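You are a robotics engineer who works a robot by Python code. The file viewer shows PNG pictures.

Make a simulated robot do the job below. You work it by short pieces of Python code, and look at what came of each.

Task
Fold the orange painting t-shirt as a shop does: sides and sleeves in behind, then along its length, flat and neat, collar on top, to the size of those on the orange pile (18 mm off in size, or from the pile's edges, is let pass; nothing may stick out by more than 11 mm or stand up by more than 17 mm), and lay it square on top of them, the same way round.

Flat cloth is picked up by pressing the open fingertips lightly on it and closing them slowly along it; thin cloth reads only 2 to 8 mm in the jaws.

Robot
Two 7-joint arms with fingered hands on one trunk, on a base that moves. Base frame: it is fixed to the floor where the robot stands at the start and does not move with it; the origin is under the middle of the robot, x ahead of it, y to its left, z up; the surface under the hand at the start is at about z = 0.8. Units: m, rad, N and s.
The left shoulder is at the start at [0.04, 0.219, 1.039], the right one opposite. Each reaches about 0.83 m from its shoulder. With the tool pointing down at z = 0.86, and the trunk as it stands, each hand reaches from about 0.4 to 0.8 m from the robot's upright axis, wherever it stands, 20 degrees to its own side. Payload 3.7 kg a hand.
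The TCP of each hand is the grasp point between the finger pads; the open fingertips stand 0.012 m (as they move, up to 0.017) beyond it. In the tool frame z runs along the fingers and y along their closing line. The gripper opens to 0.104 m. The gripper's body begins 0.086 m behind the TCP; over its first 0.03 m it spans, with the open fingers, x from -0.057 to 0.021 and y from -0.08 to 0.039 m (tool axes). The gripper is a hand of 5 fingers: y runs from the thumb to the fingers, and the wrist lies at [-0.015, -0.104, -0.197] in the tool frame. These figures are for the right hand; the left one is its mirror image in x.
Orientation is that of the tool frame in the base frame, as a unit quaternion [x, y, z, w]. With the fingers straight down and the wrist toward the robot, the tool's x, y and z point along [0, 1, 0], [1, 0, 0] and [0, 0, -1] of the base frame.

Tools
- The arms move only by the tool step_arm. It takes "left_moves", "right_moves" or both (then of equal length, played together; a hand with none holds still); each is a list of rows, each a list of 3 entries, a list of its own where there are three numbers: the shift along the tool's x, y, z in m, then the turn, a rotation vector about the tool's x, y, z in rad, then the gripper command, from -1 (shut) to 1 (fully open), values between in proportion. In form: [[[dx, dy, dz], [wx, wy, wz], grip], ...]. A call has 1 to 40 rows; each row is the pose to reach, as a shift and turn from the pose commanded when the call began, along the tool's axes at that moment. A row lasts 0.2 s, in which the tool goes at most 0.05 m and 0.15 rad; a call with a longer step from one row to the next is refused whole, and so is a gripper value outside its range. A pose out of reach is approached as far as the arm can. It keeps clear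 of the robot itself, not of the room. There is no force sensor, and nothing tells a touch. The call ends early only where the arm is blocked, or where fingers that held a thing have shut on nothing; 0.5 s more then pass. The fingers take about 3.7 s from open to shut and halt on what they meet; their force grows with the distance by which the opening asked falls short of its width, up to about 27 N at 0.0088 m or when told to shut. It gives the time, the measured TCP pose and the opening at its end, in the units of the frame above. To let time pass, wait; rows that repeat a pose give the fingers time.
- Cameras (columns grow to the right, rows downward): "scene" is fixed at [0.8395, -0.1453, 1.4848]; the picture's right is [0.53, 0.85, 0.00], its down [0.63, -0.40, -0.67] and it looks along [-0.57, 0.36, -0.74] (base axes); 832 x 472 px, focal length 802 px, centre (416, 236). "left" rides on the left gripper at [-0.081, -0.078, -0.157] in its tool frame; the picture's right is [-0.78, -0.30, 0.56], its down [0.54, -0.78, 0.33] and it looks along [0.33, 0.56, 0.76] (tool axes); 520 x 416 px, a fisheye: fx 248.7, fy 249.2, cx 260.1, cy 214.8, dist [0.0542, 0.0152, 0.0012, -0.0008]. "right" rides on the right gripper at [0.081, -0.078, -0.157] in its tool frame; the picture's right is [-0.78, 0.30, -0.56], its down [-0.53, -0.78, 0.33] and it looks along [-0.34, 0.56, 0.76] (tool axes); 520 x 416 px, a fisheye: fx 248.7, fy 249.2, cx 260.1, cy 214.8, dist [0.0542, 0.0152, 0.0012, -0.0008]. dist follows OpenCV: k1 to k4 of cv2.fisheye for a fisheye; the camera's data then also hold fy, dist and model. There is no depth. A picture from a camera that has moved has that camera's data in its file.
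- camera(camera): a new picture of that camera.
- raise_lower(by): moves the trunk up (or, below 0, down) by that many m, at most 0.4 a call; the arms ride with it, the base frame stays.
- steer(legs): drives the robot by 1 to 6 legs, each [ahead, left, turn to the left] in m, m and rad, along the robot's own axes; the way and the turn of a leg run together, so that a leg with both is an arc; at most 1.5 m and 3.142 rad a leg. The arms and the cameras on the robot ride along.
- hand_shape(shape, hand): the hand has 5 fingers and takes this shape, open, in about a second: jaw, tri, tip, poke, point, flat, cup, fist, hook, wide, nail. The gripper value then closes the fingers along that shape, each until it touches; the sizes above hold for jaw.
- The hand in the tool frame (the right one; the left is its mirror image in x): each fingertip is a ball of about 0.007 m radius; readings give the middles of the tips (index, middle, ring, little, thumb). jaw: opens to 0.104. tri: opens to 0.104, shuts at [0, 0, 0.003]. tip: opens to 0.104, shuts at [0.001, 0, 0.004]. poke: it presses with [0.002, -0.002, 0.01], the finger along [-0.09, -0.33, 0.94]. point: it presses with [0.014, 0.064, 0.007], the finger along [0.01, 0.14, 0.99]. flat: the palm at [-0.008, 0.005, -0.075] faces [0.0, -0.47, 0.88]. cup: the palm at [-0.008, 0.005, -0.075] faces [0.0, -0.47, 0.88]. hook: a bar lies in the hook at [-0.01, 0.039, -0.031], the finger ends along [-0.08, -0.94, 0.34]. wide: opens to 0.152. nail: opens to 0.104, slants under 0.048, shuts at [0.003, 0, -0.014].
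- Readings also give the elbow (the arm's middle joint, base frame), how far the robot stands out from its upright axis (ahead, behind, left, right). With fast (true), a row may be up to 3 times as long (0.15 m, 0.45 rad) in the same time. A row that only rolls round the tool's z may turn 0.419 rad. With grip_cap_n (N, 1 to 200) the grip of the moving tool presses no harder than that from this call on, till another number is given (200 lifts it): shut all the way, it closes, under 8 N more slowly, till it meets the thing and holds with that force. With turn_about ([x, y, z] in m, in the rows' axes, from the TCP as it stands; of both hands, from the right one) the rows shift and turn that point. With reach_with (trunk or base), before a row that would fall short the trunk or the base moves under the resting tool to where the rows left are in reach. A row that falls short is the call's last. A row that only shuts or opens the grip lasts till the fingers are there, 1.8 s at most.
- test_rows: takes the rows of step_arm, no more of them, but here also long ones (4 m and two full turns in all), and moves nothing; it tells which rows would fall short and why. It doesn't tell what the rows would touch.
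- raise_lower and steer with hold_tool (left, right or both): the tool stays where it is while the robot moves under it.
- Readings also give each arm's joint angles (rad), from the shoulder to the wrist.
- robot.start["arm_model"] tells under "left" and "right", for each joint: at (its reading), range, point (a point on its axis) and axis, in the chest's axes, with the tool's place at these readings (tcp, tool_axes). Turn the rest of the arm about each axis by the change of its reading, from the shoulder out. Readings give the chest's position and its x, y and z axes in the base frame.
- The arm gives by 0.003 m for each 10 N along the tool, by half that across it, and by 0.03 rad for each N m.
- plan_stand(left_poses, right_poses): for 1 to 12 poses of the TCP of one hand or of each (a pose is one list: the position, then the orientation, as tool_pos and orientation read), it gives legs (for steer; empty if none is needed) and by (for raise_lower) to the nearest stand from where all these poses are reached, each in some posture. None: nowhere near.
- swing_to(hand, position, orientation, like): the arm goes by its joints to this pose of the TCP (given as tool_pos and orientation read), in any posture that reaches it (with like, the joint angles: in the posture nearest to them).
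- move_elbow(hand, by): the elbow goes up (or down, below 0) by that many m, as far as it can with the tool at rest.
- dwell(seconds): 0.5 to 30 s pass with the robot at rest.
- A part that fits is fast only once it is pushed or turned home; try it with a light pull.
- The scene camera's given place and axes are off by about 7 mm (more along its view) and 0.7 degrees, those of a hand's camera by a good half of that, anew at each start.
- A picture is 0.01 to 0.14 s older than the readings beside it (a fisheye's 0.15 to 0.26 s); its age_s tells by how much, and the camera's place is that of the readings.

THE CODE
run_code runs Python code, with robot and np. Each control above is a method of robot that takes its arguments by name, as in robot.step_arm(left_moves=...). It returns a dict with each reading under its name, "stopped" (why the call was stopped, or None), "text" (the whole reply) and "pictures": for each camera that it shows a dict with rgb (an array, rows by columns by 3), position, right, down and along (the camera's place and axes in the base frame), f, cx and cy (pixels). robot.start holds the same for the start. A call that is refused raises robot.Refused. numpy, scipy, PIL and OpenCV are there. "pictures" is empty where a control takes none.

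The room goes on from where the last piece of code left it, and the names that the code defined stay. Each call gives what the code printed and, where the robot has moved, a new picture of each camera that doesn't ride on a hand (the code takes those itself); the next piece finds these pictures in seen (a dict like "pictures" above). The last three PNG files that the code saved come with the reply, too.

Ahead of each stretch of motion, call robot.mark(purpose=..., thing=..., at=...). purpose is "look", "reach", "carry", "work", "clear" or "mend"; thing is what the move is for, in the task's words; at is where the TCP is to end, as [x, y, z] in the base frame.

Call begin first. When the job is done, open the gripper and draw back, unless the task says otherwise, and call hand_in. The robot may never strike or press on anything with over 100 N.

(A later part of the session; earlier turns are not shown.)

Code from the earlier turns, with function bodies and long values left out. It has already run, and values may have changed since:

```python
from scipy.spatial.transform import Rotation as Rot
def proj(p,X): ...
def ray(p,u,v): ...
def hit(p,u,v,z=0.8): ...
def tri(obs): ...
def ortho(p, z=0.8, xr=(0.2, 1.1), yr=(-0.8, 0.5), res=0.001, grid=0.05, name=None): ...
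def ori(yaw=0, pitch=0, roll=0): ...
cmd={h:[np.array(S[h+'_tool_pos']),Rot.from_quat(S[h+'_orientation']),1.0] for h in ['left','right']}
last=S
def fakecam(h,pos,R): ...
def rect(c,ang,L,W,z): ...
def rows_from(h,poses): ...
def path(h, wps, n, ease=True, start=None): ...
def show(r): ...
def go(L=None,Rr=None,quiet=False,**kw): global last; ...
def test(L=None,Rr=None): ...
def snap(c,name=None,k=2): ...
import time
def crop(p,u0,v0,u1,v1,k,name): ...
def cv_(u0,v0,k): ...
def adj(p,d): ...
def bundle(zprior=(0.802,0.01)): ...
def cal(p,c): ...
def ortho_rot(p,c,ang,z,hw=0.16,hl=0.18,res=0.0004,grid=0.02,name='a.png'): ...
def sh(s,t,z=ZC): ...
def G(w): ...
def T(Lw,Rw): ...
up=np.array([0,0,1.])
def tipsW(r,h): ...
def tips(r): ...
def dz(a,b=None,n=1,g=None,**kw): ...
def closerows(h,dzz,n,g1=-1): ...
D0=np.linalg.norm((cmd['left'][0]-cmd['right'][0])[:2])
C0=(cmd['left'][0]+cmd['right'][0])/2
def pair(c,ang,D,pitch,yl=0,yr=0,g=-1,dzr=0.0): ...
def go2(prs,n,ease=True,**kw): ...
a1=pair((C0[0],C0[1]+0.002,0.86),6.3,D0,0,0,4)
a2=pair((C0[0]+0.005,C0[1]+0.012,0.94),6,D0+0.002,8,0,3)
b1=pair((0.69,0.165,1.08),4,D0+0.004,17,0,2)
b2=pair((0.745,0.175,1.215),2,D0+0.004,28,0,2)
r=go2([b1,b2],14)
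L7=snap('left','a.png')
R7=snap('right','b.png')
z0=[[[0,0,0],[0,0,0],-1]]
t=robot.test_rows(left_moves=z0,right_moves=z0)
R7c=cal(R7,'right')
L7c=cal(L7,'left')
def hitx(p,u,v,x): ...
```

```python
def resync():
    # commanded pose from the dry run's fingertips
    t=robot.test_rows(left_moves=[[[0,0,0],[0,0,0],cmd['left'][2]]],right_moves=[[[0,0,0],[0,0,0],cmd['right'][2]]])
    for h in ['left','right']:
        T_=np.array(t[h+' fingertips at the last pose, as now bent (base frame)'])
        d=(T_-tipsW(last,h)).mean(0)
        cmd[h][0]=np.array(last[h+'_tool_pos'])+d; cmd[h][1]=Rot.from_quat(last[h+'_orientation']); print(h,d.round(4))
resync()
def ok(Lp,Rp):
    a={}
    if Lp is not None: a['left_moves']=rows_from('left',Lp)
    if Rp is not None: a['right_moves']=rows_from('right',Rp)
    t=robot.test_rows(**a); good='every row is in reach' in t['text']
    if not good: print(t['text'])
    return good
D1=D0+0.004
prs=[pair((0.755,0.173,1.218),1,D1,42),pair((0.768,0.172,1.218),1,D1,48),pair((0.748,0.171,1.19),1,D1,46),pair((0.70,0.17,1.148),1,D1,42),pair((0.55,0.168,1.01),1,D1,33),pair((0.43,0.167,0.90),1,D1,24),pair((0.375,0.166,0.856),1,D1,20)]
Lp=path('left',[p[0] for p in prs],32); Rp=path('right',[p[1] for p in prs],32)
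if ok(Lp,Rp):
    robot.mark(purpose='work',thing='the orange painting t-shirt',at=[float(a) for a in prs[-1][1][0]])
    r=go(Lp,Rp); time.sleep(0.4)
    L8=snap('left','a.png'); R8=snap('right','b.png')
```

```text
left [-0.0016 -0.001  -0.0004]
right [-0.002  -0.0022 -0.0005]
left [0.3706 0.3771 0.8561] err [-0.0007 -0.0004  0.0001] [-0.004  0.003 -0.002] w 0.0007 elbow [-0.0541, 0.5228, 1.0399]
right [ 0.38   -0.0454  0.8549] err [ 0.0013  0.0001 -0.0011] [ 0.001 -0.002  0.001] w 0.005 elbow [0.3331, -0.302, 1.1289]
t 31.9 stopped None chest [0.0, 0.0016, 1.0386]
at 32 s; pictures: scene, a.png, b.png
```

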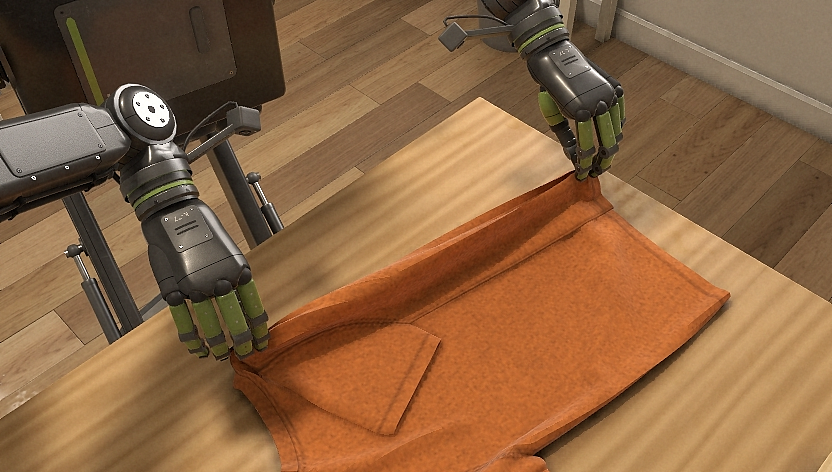

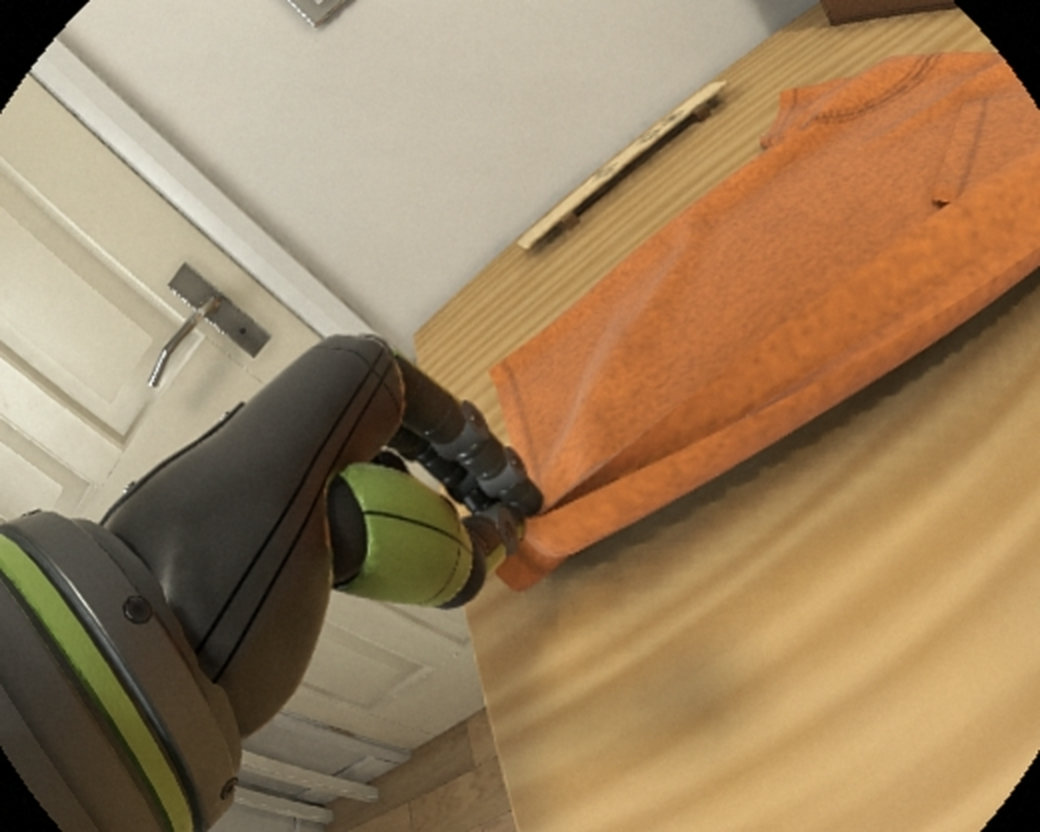

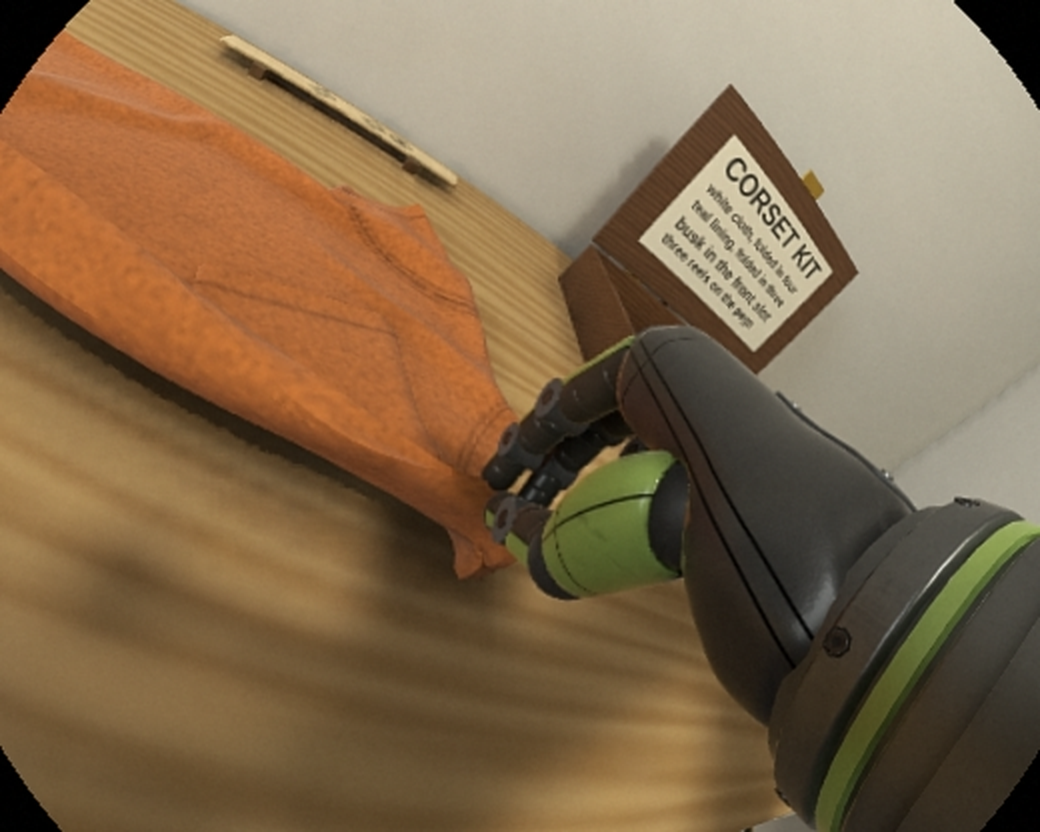

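```python
Ps8=seen['scene']
crop(Ps8,210,150,760,472,3,'a.png')
crop(R8,100,60,280,220,6,'b.png')
crop(L8,340,10,520,130,6,'c.png')
```

```text
at 32 s; pictures: a.png, b.png, c.png
```

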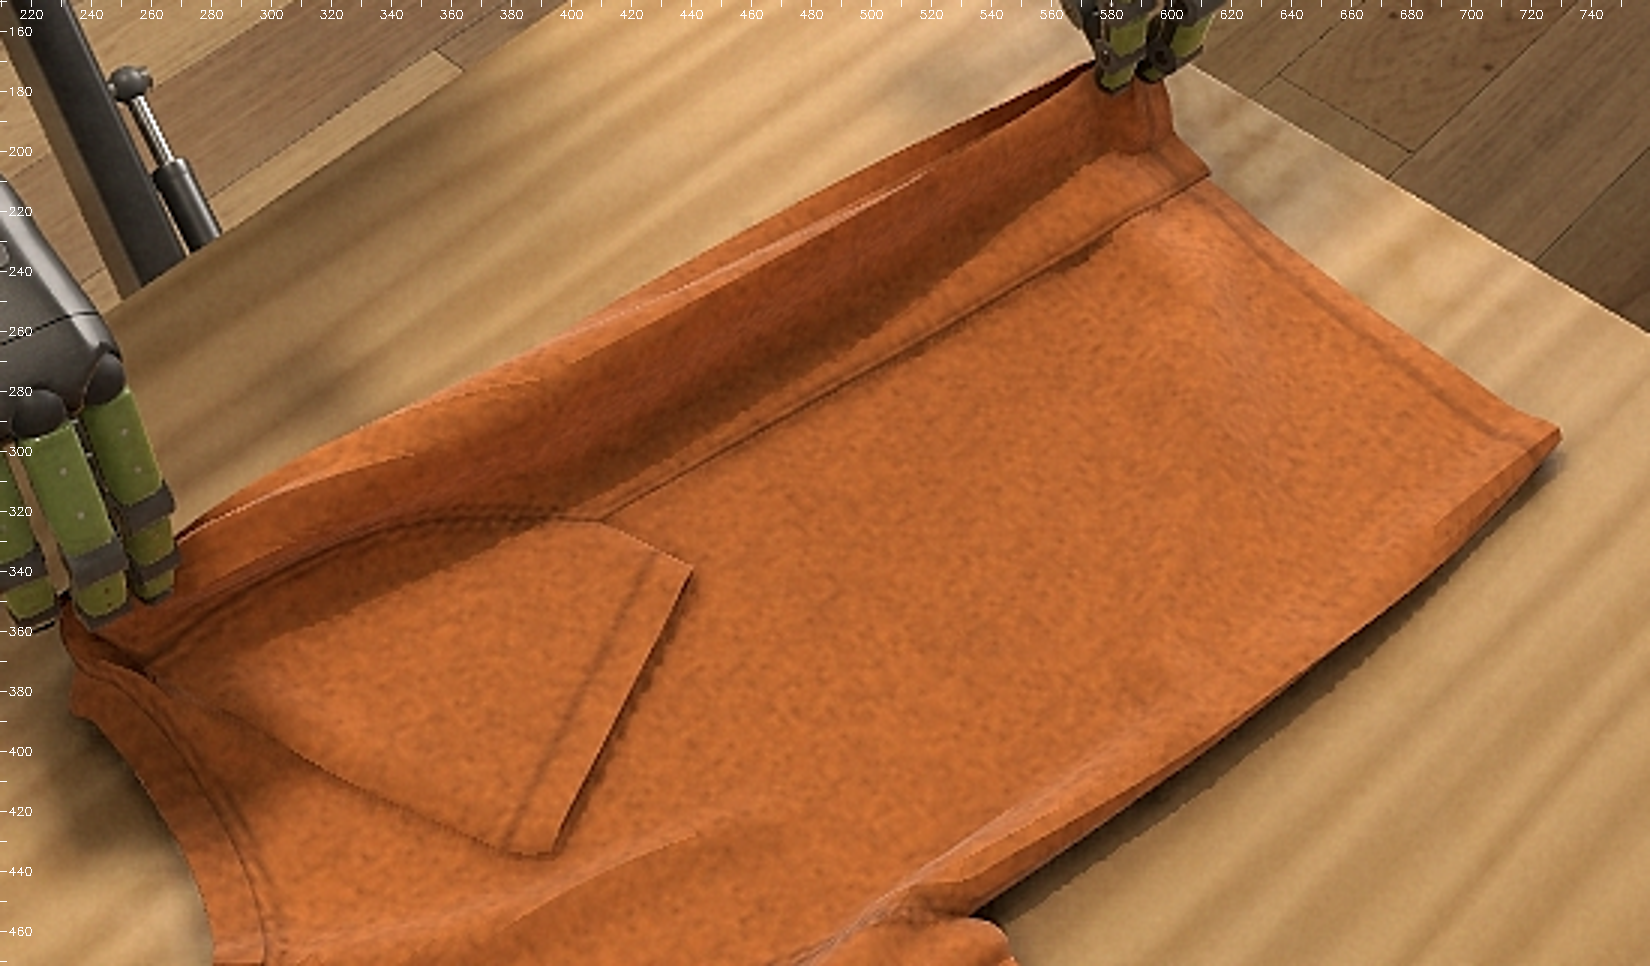

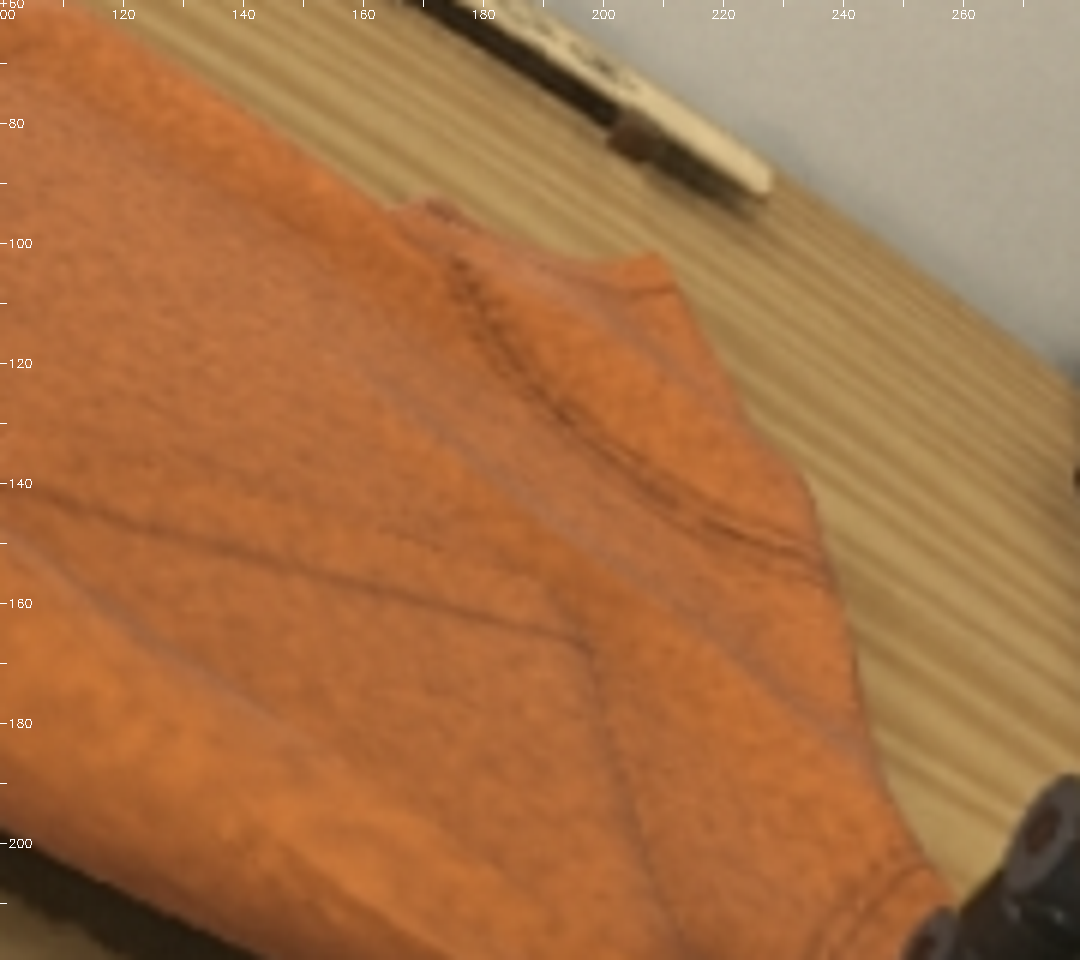

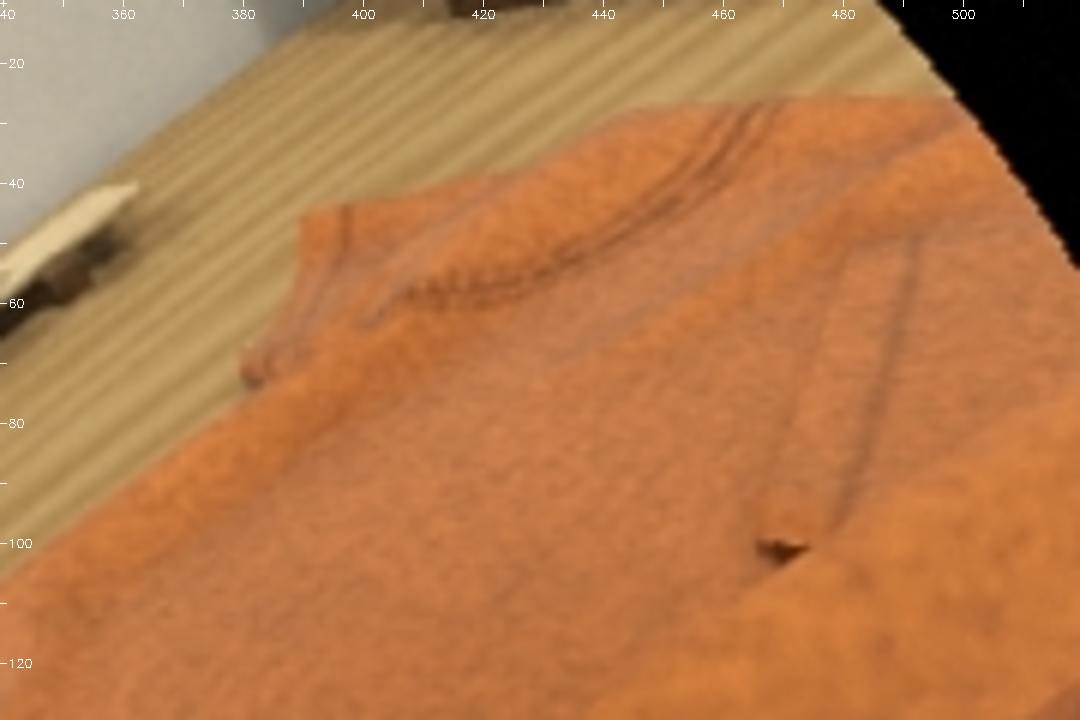

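```python
ortho(cal(Ps8,'scene'),z=0.808,xr=(0.25,0.85),yr=(-0.2,0.5),res=0.0007,name='a.png');
ortho(cal(R8,'right'),z=0.808,xr=(0.25,0.85),yr=(-0.2,0.5),res=0.0007,name='b.png');
ortho(cal(L8,'left'),z=0.808,xr=(0.25,0.85),yr=(-0.2,0.5),res=0.0007,name='c.png');
```

```text
at 32 s; pictures: a.png, b.png, c.png
```

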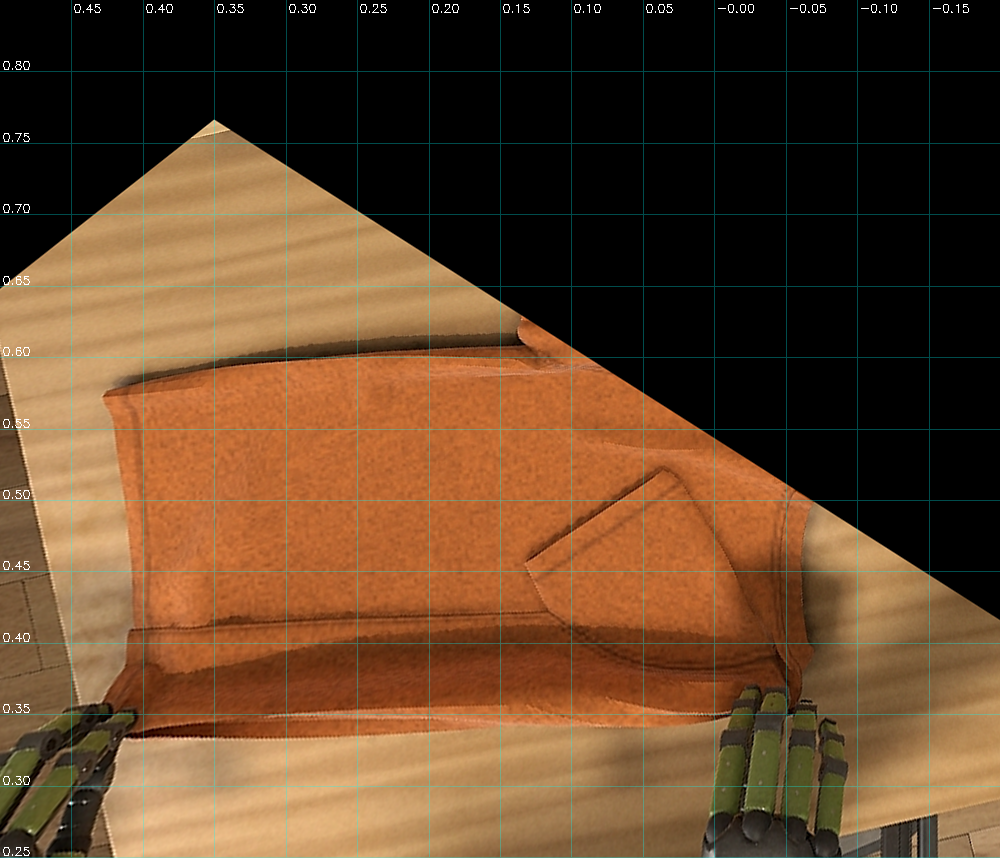

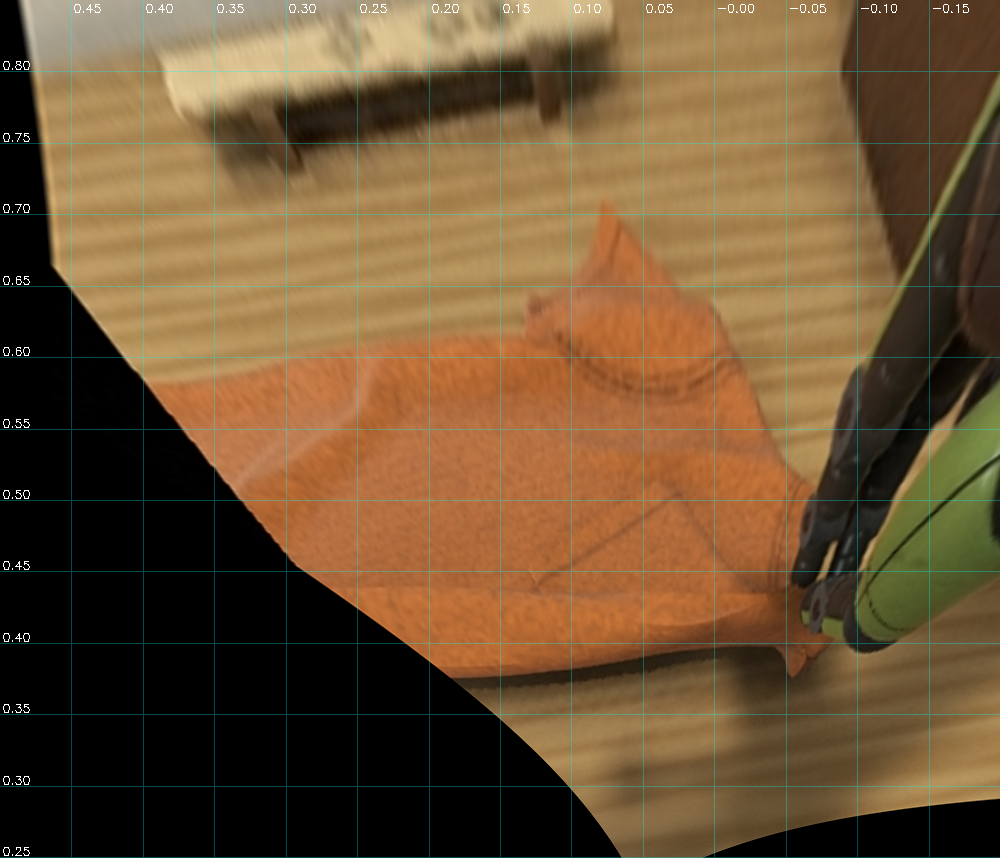

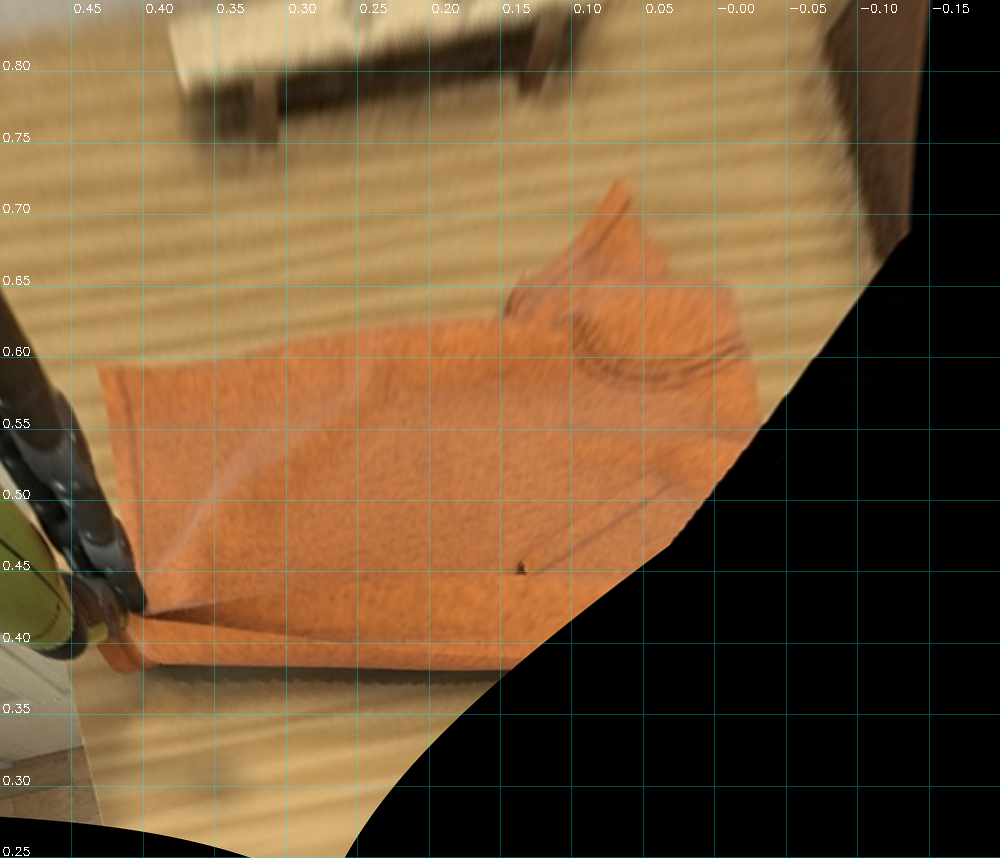

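```python
prs=[pair((0.345,0.163,0.842),1.5,D1,12),pair((0.305,0.16,0.832),2,D1,4)]
Lp=path('left',[p[0] for p in prs],10); Rp=path('right',[p[1] for p in prs],10)
if ok(Lp,Rp):
    robot.mark(purpose='work',thing='the orange painting t-shirt',at=[float(a) for a in prs[-1][1][0]])
    r=go(Lp,Rp); time.sleep(0.4)
    L9=snap('left','a.png'); R9=snap('right','b.png'); Ps9=snap('scene'); crop(Ps9,160,100,710,472,3,'c.png')
```

```text
left hand would fall short: row 7, 8, 9, 10 (row 7: joint 4 at its end (1 is at the shoulder); short by 0.012 m and 0.035 rad; the last pose is in reach with the trunk moved by -0.1 m; with reach_with the robot looks for a place from which the rows are in reach)
right hand would fall short: row 7, 8, 9, 10 (row 7: joint 4 at its end (1 is at the shoulder); short by 0.01 m and 0.035 rad; the last pose is in reach with the trunk moved by -0.1 m; with reach_with the robot looks for a place from which the rows are in reach)
left fingertips at the last pose, as now bent (base frame): [[0.306, 0.366, 0.829], [0.308, 0.383, 0.828], [0.298, 0.398, 0.832], [0.299, 0.413, 0.845], [0.299, 0.375, 0.834]]
right fingertips at the last pose, as now bent (base frame): [[0.328, -0.042, 0.826], [0.326, -0.06, 0.827], [0.321, -0.077, 0.831], [0.322, -0.093, 0.843], [0.313, -0.049, 0.83]]
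at 32 s; pictures: scene
```

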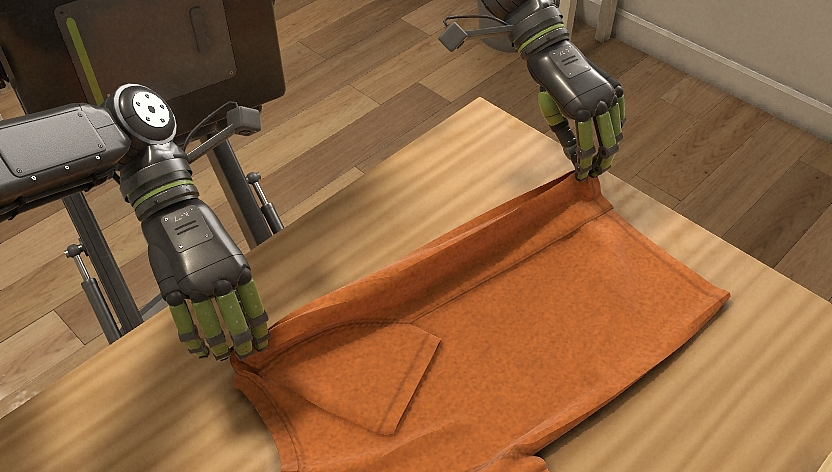

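```python
prs=[pair((0.345,0.163,0.842),1.5,D1,6),pair((0.307,0.16,0.832),2,D1,-9)]
Lp=path('left',[p[0] for p in prs],10); Rp=path('right',[p[1] for p in prs],10)
if ok(Lp,Rp):
    robot.mark(purpose='work',thing='the orange painting t-shirt',at=[float(a) for a in prs[-1][1][0]])
    r=go(Lp,Rp); time.sleep(0.4)
    L9=snap('left','a.png'); R9=snap('right','b.png'); Ps9=snap('scene'); crop(Ps9,160,100,710,472,3,'c.png')
```

```text
left [0.2997 0.3703 0.8329] err [ 0.0001 -0.0011  0.0009] [-0.001  0.     0.004] w 0.0007 elbow [-0.0269, 0.53, 1.0521]
right [ 0.3163 -0.0507  0.8301] err [ 0.0019  0.0007 -0.0019] [-0.004 -0.002  0.007] w 0.005 elbow [0.3231, -0.34, 1.1199]
t 34.2 stopped None chest [0.0001, 0.0014, 1.0386]
at 34 s; pictures: scene, a.png, b.png, c.png
```

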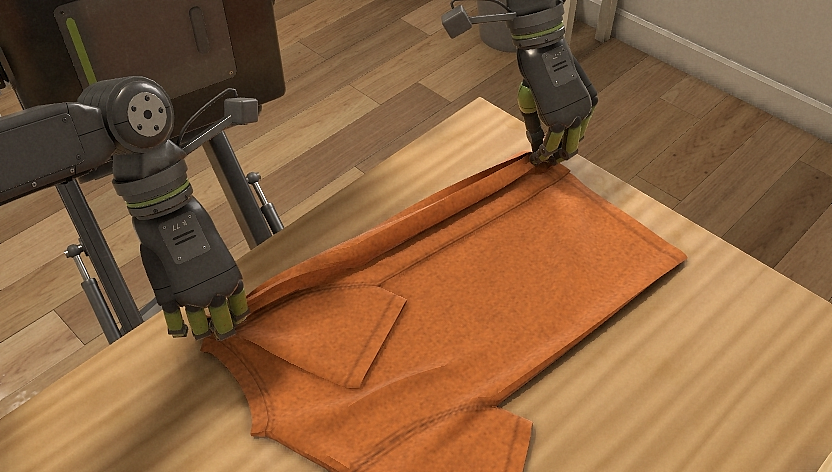

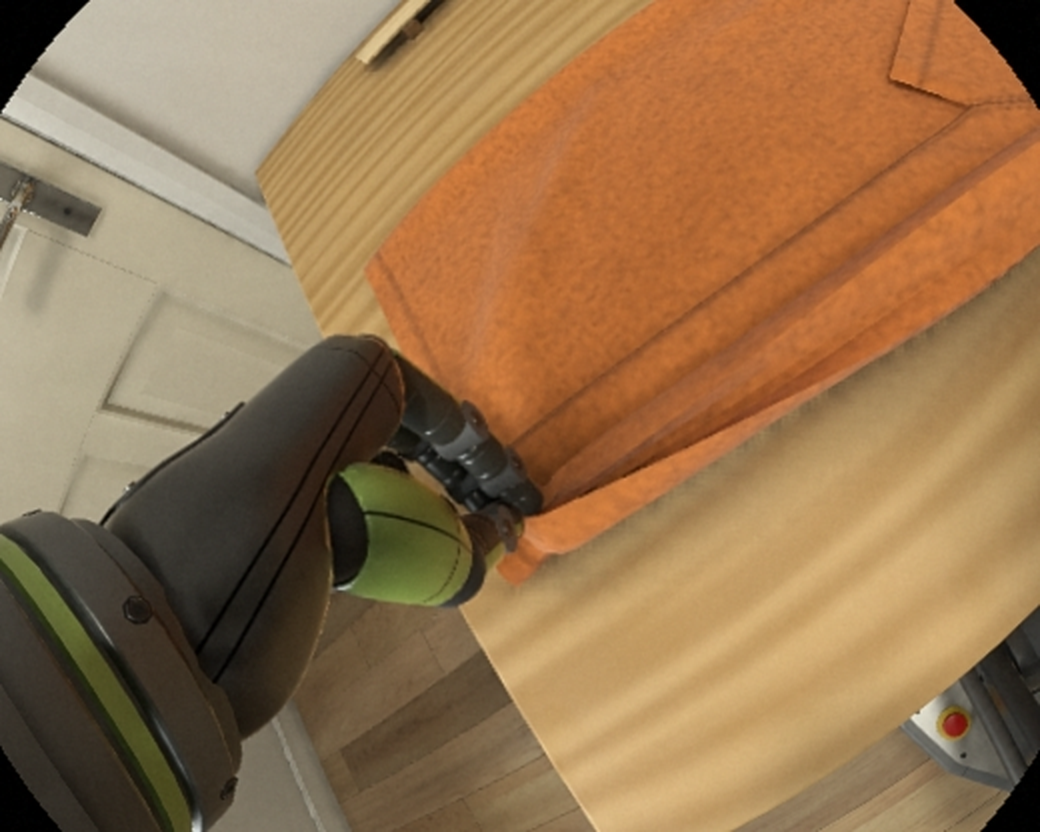

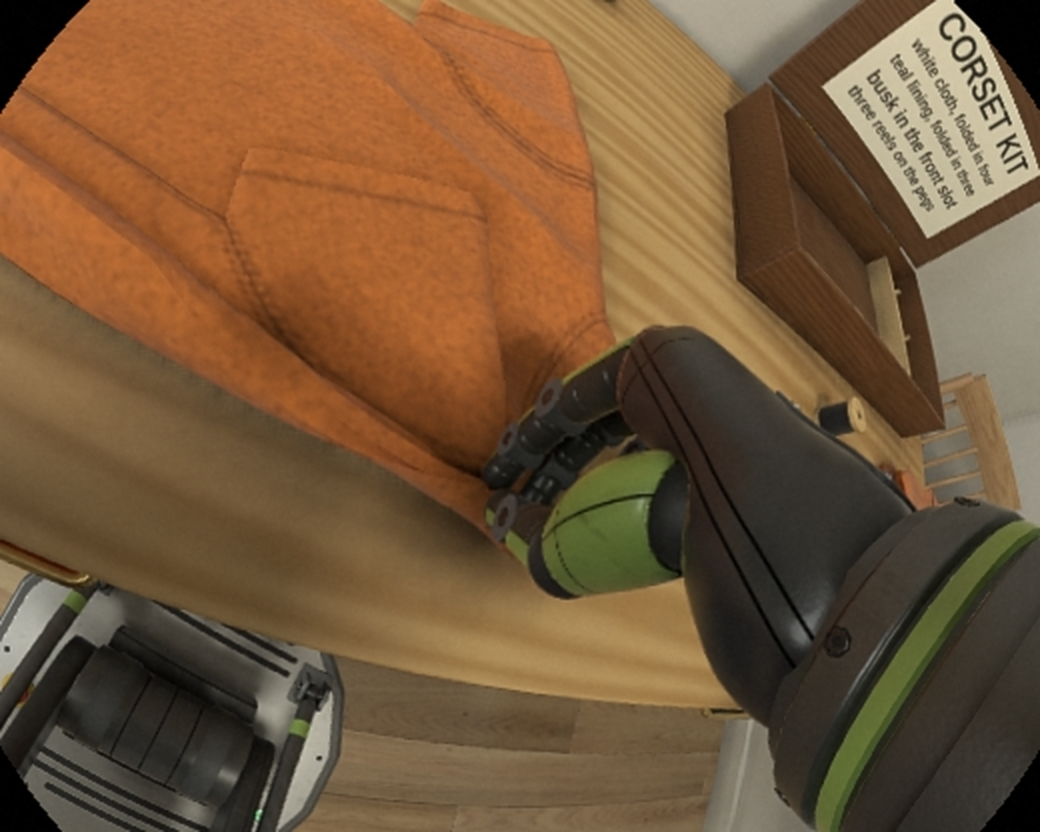

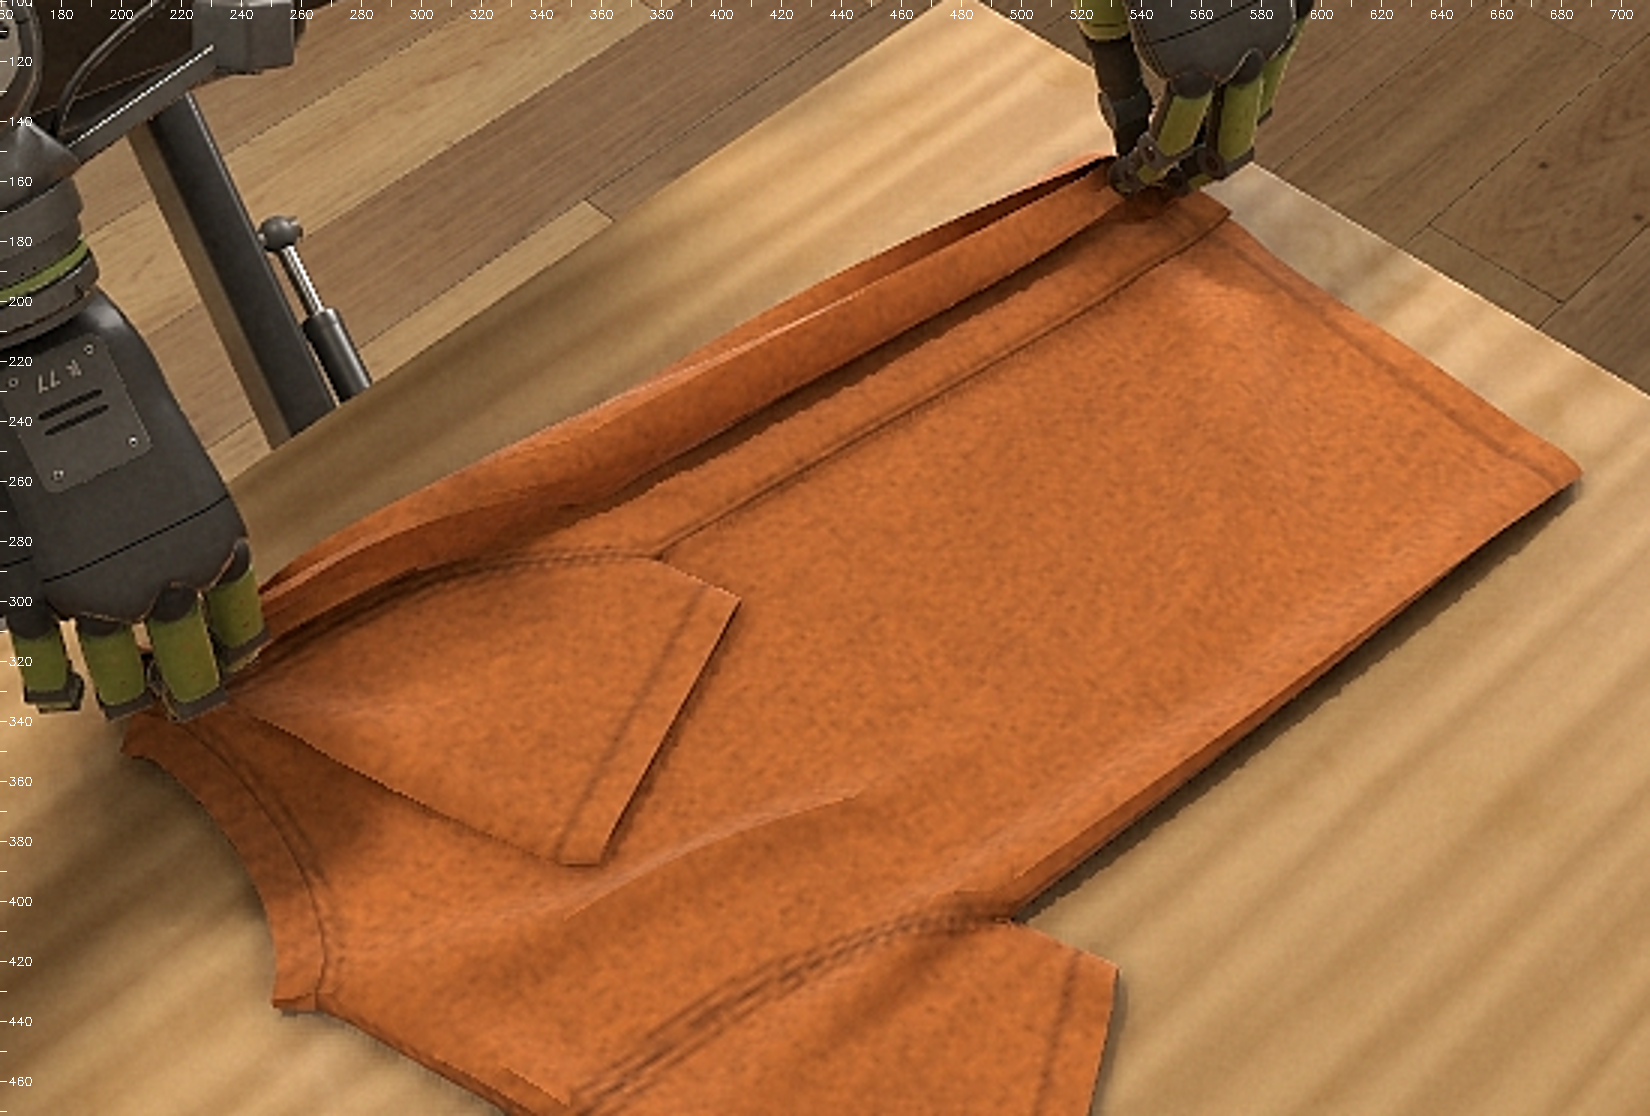

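```python
pl,pr=pair((0.307,0.16,0.821),2,D1,-9,dzr=-0.001)
Lp=path('left',[pl],3); Rp=path('right',[pr],3)
ux=np.array([np.cos(np.radians(2)),np.sin(np.radians(2)),0])
def relrows(p,R,w0,w1,n,keep=+1):
    # open from w0 to w1 while the finger side (keep=+1), the thumb side (-1) or the middle (0) stays put
    yv=R.apply([0,1,0]); out=[]
    for i in range(n):
        w=w0+(w1-w0)*(i+1)/n
        out.append((np.array(p)-keep*yv*(w-w0)/2,R,G(w)))
    return out
Lp+=relrows(pl[0],pl[1],0.004,0.044,8); Rp+=relrows(pr[0],pr[1],0.004,0.044,8)
if ok(Lp,Rp):
    robot.mark(purpose='work',thing='the orange painting t-shirt',at=[float(a) for a in Rp[-1][0]])
    r=go(Lp,Rp); time.sleep(0.4); tips(r)
    L10=snap('left','a.png'); R10=snap('right','b.png'); Ps10=snap('scene'); crop(Ps10,160,100,710,472,3,'c.png')
```

```text
left [0.2789 0.37   0.824 ] err [-0.001  -0.0007 -0.0001] [-0.001  0.     0.004] w 0.0439 elbow [-0.0501, 0.523, 1.057]
right [ 0.2965 -0.0514  0.8215] err [ 0.0019  0.0007 -0.0016] [-0.003 -0.004  0.007] w 0.0436 elbow [0.3281, -0.331, 1.114]
t 37.0 stopped None chest [-0.0002, 0.0015, 1.0386]
left tips z [ 0.0039  0.0041  0.0013 -0.0119  0.0027] y [ 0.0297  0.0295  0.0301  0.0306 -0.0297] world z [0.8155 0.8154 0.818  0.831  0.8259]
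right tips z [ 0.0038  0.0028 -0.0001 -0.0124  0.0031] y [ 0.0294  0.0287  0.0298  0.0303 -0.0295] world z [0.8132 0.8144 0.8171 0.8293 0.823 ]
at 37 s; pictures: scene, a.png, b.png, c.png
```

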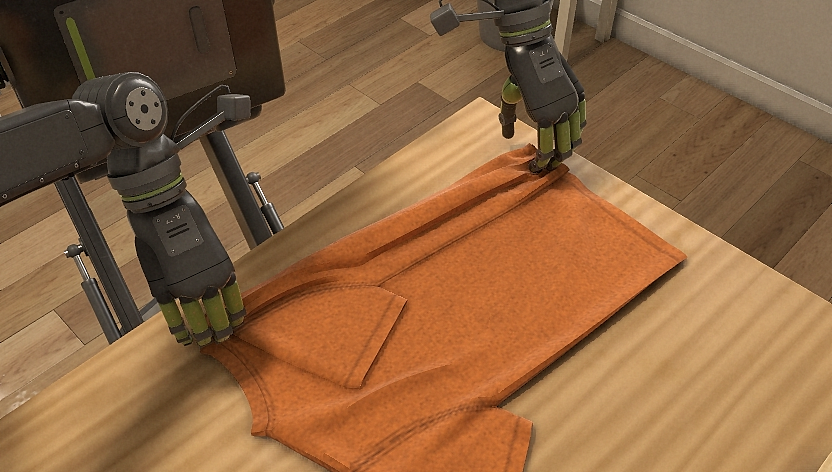

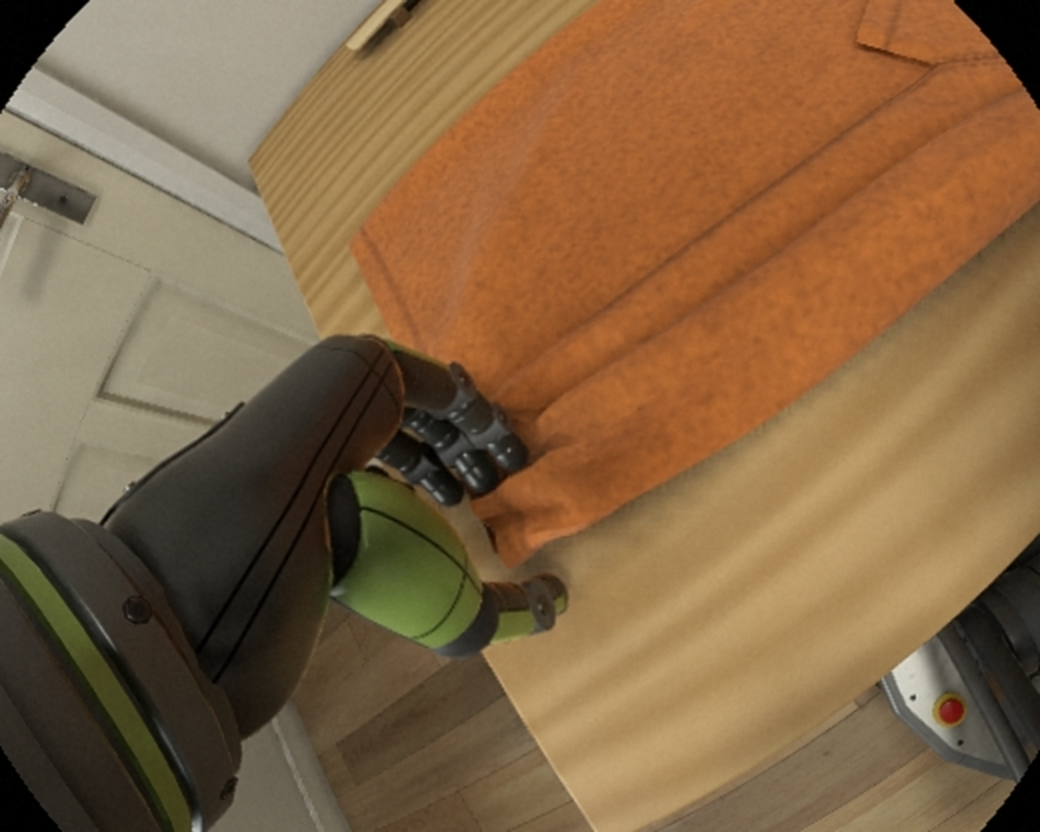

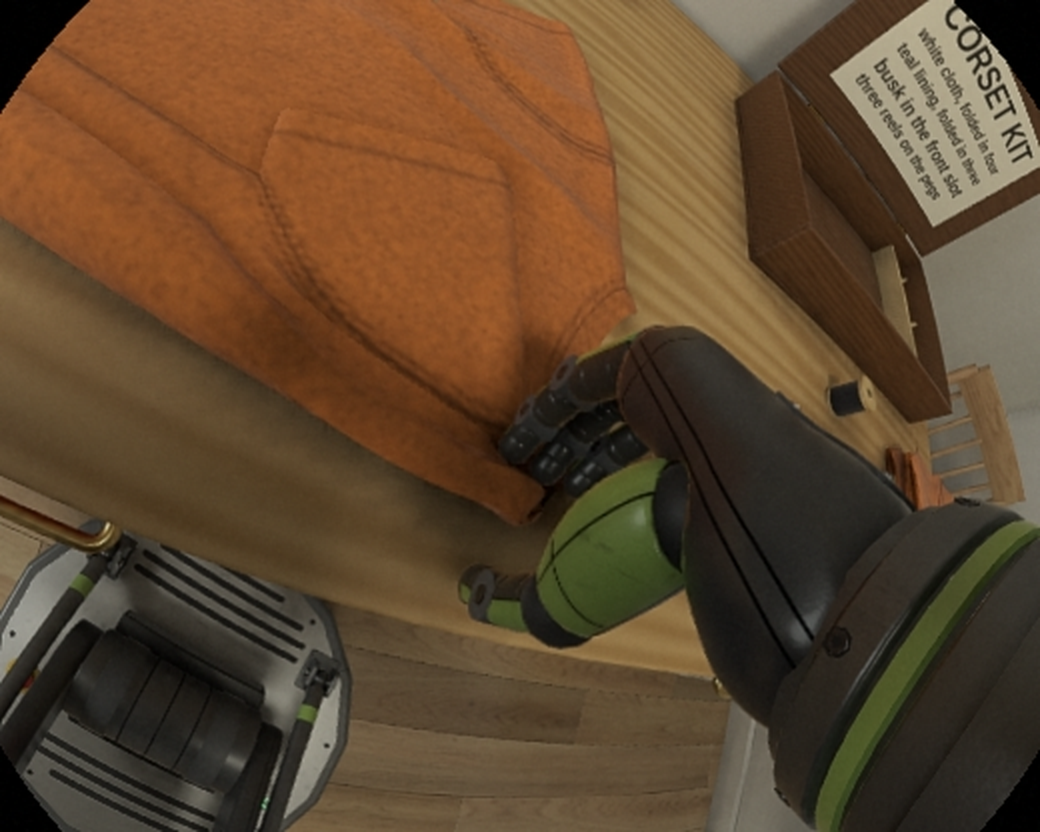

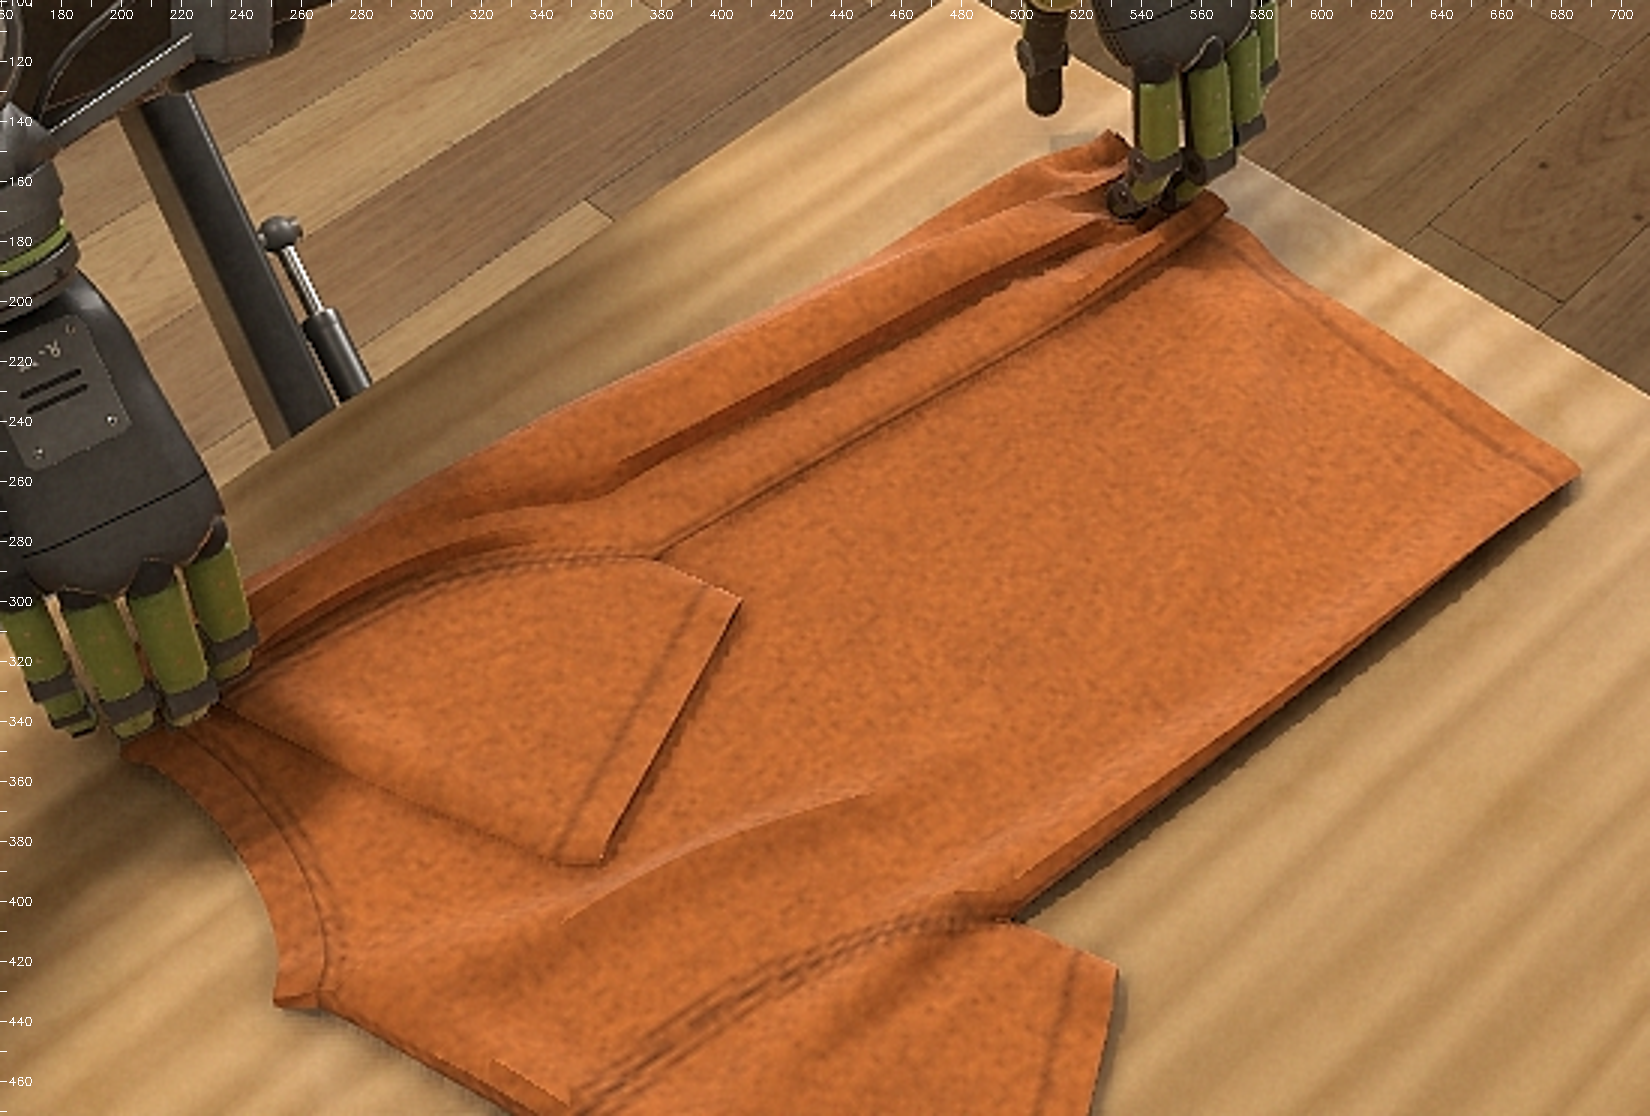

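```python
Lw=[(cmd['left'][0]+[0.002,0,0.03],ori(2,-8),G(0.044)),((0.33,0.385,0.93),ori(2,0),G(0.044))]
Rw=[(cmd['right'][0]+[0.002,0,0.03],ori(2,-8),G(0.044)),((0.345,-0.075,0.94),ori(4,0),G(0.044))]
Lp=path('left',Lw,7); Rp=path('right',Rw,7)
if ok(Lp,Rp):
    robot.mark(purpose='clear',thing='the orange painting t-shirt',at=[float(a) for a in Rp[-1][0]])
    r=go(Lp,Rp); time.sleep(0.5)
    L11=snap('left','a.png'); R11=snap('right','b.png'); Ps11=snap('scene'); crop(Ps11,160,100,710,472,3,'c.png')
```

```text
left [0.3299 0.3853 0.9302] err [-0.0001  0.0003  0.0002] [ 0.001 -0.001 -0.005] w 0.0439 elbow [-0.0228, 0.5309, 1.0481]
right [ 0.3461 -0.0743  0.9384] err [ 0.0011  0.0007 -0.0016] [-0.001  0.001  0.003] w 0.0436 elbow [0.276, -0.387, 1.169]
t 38.9 stopped None chest [0.0, 0.0013, 1.0387]
at 39 s; pictures: scene, a.png, b.png, c.png
```

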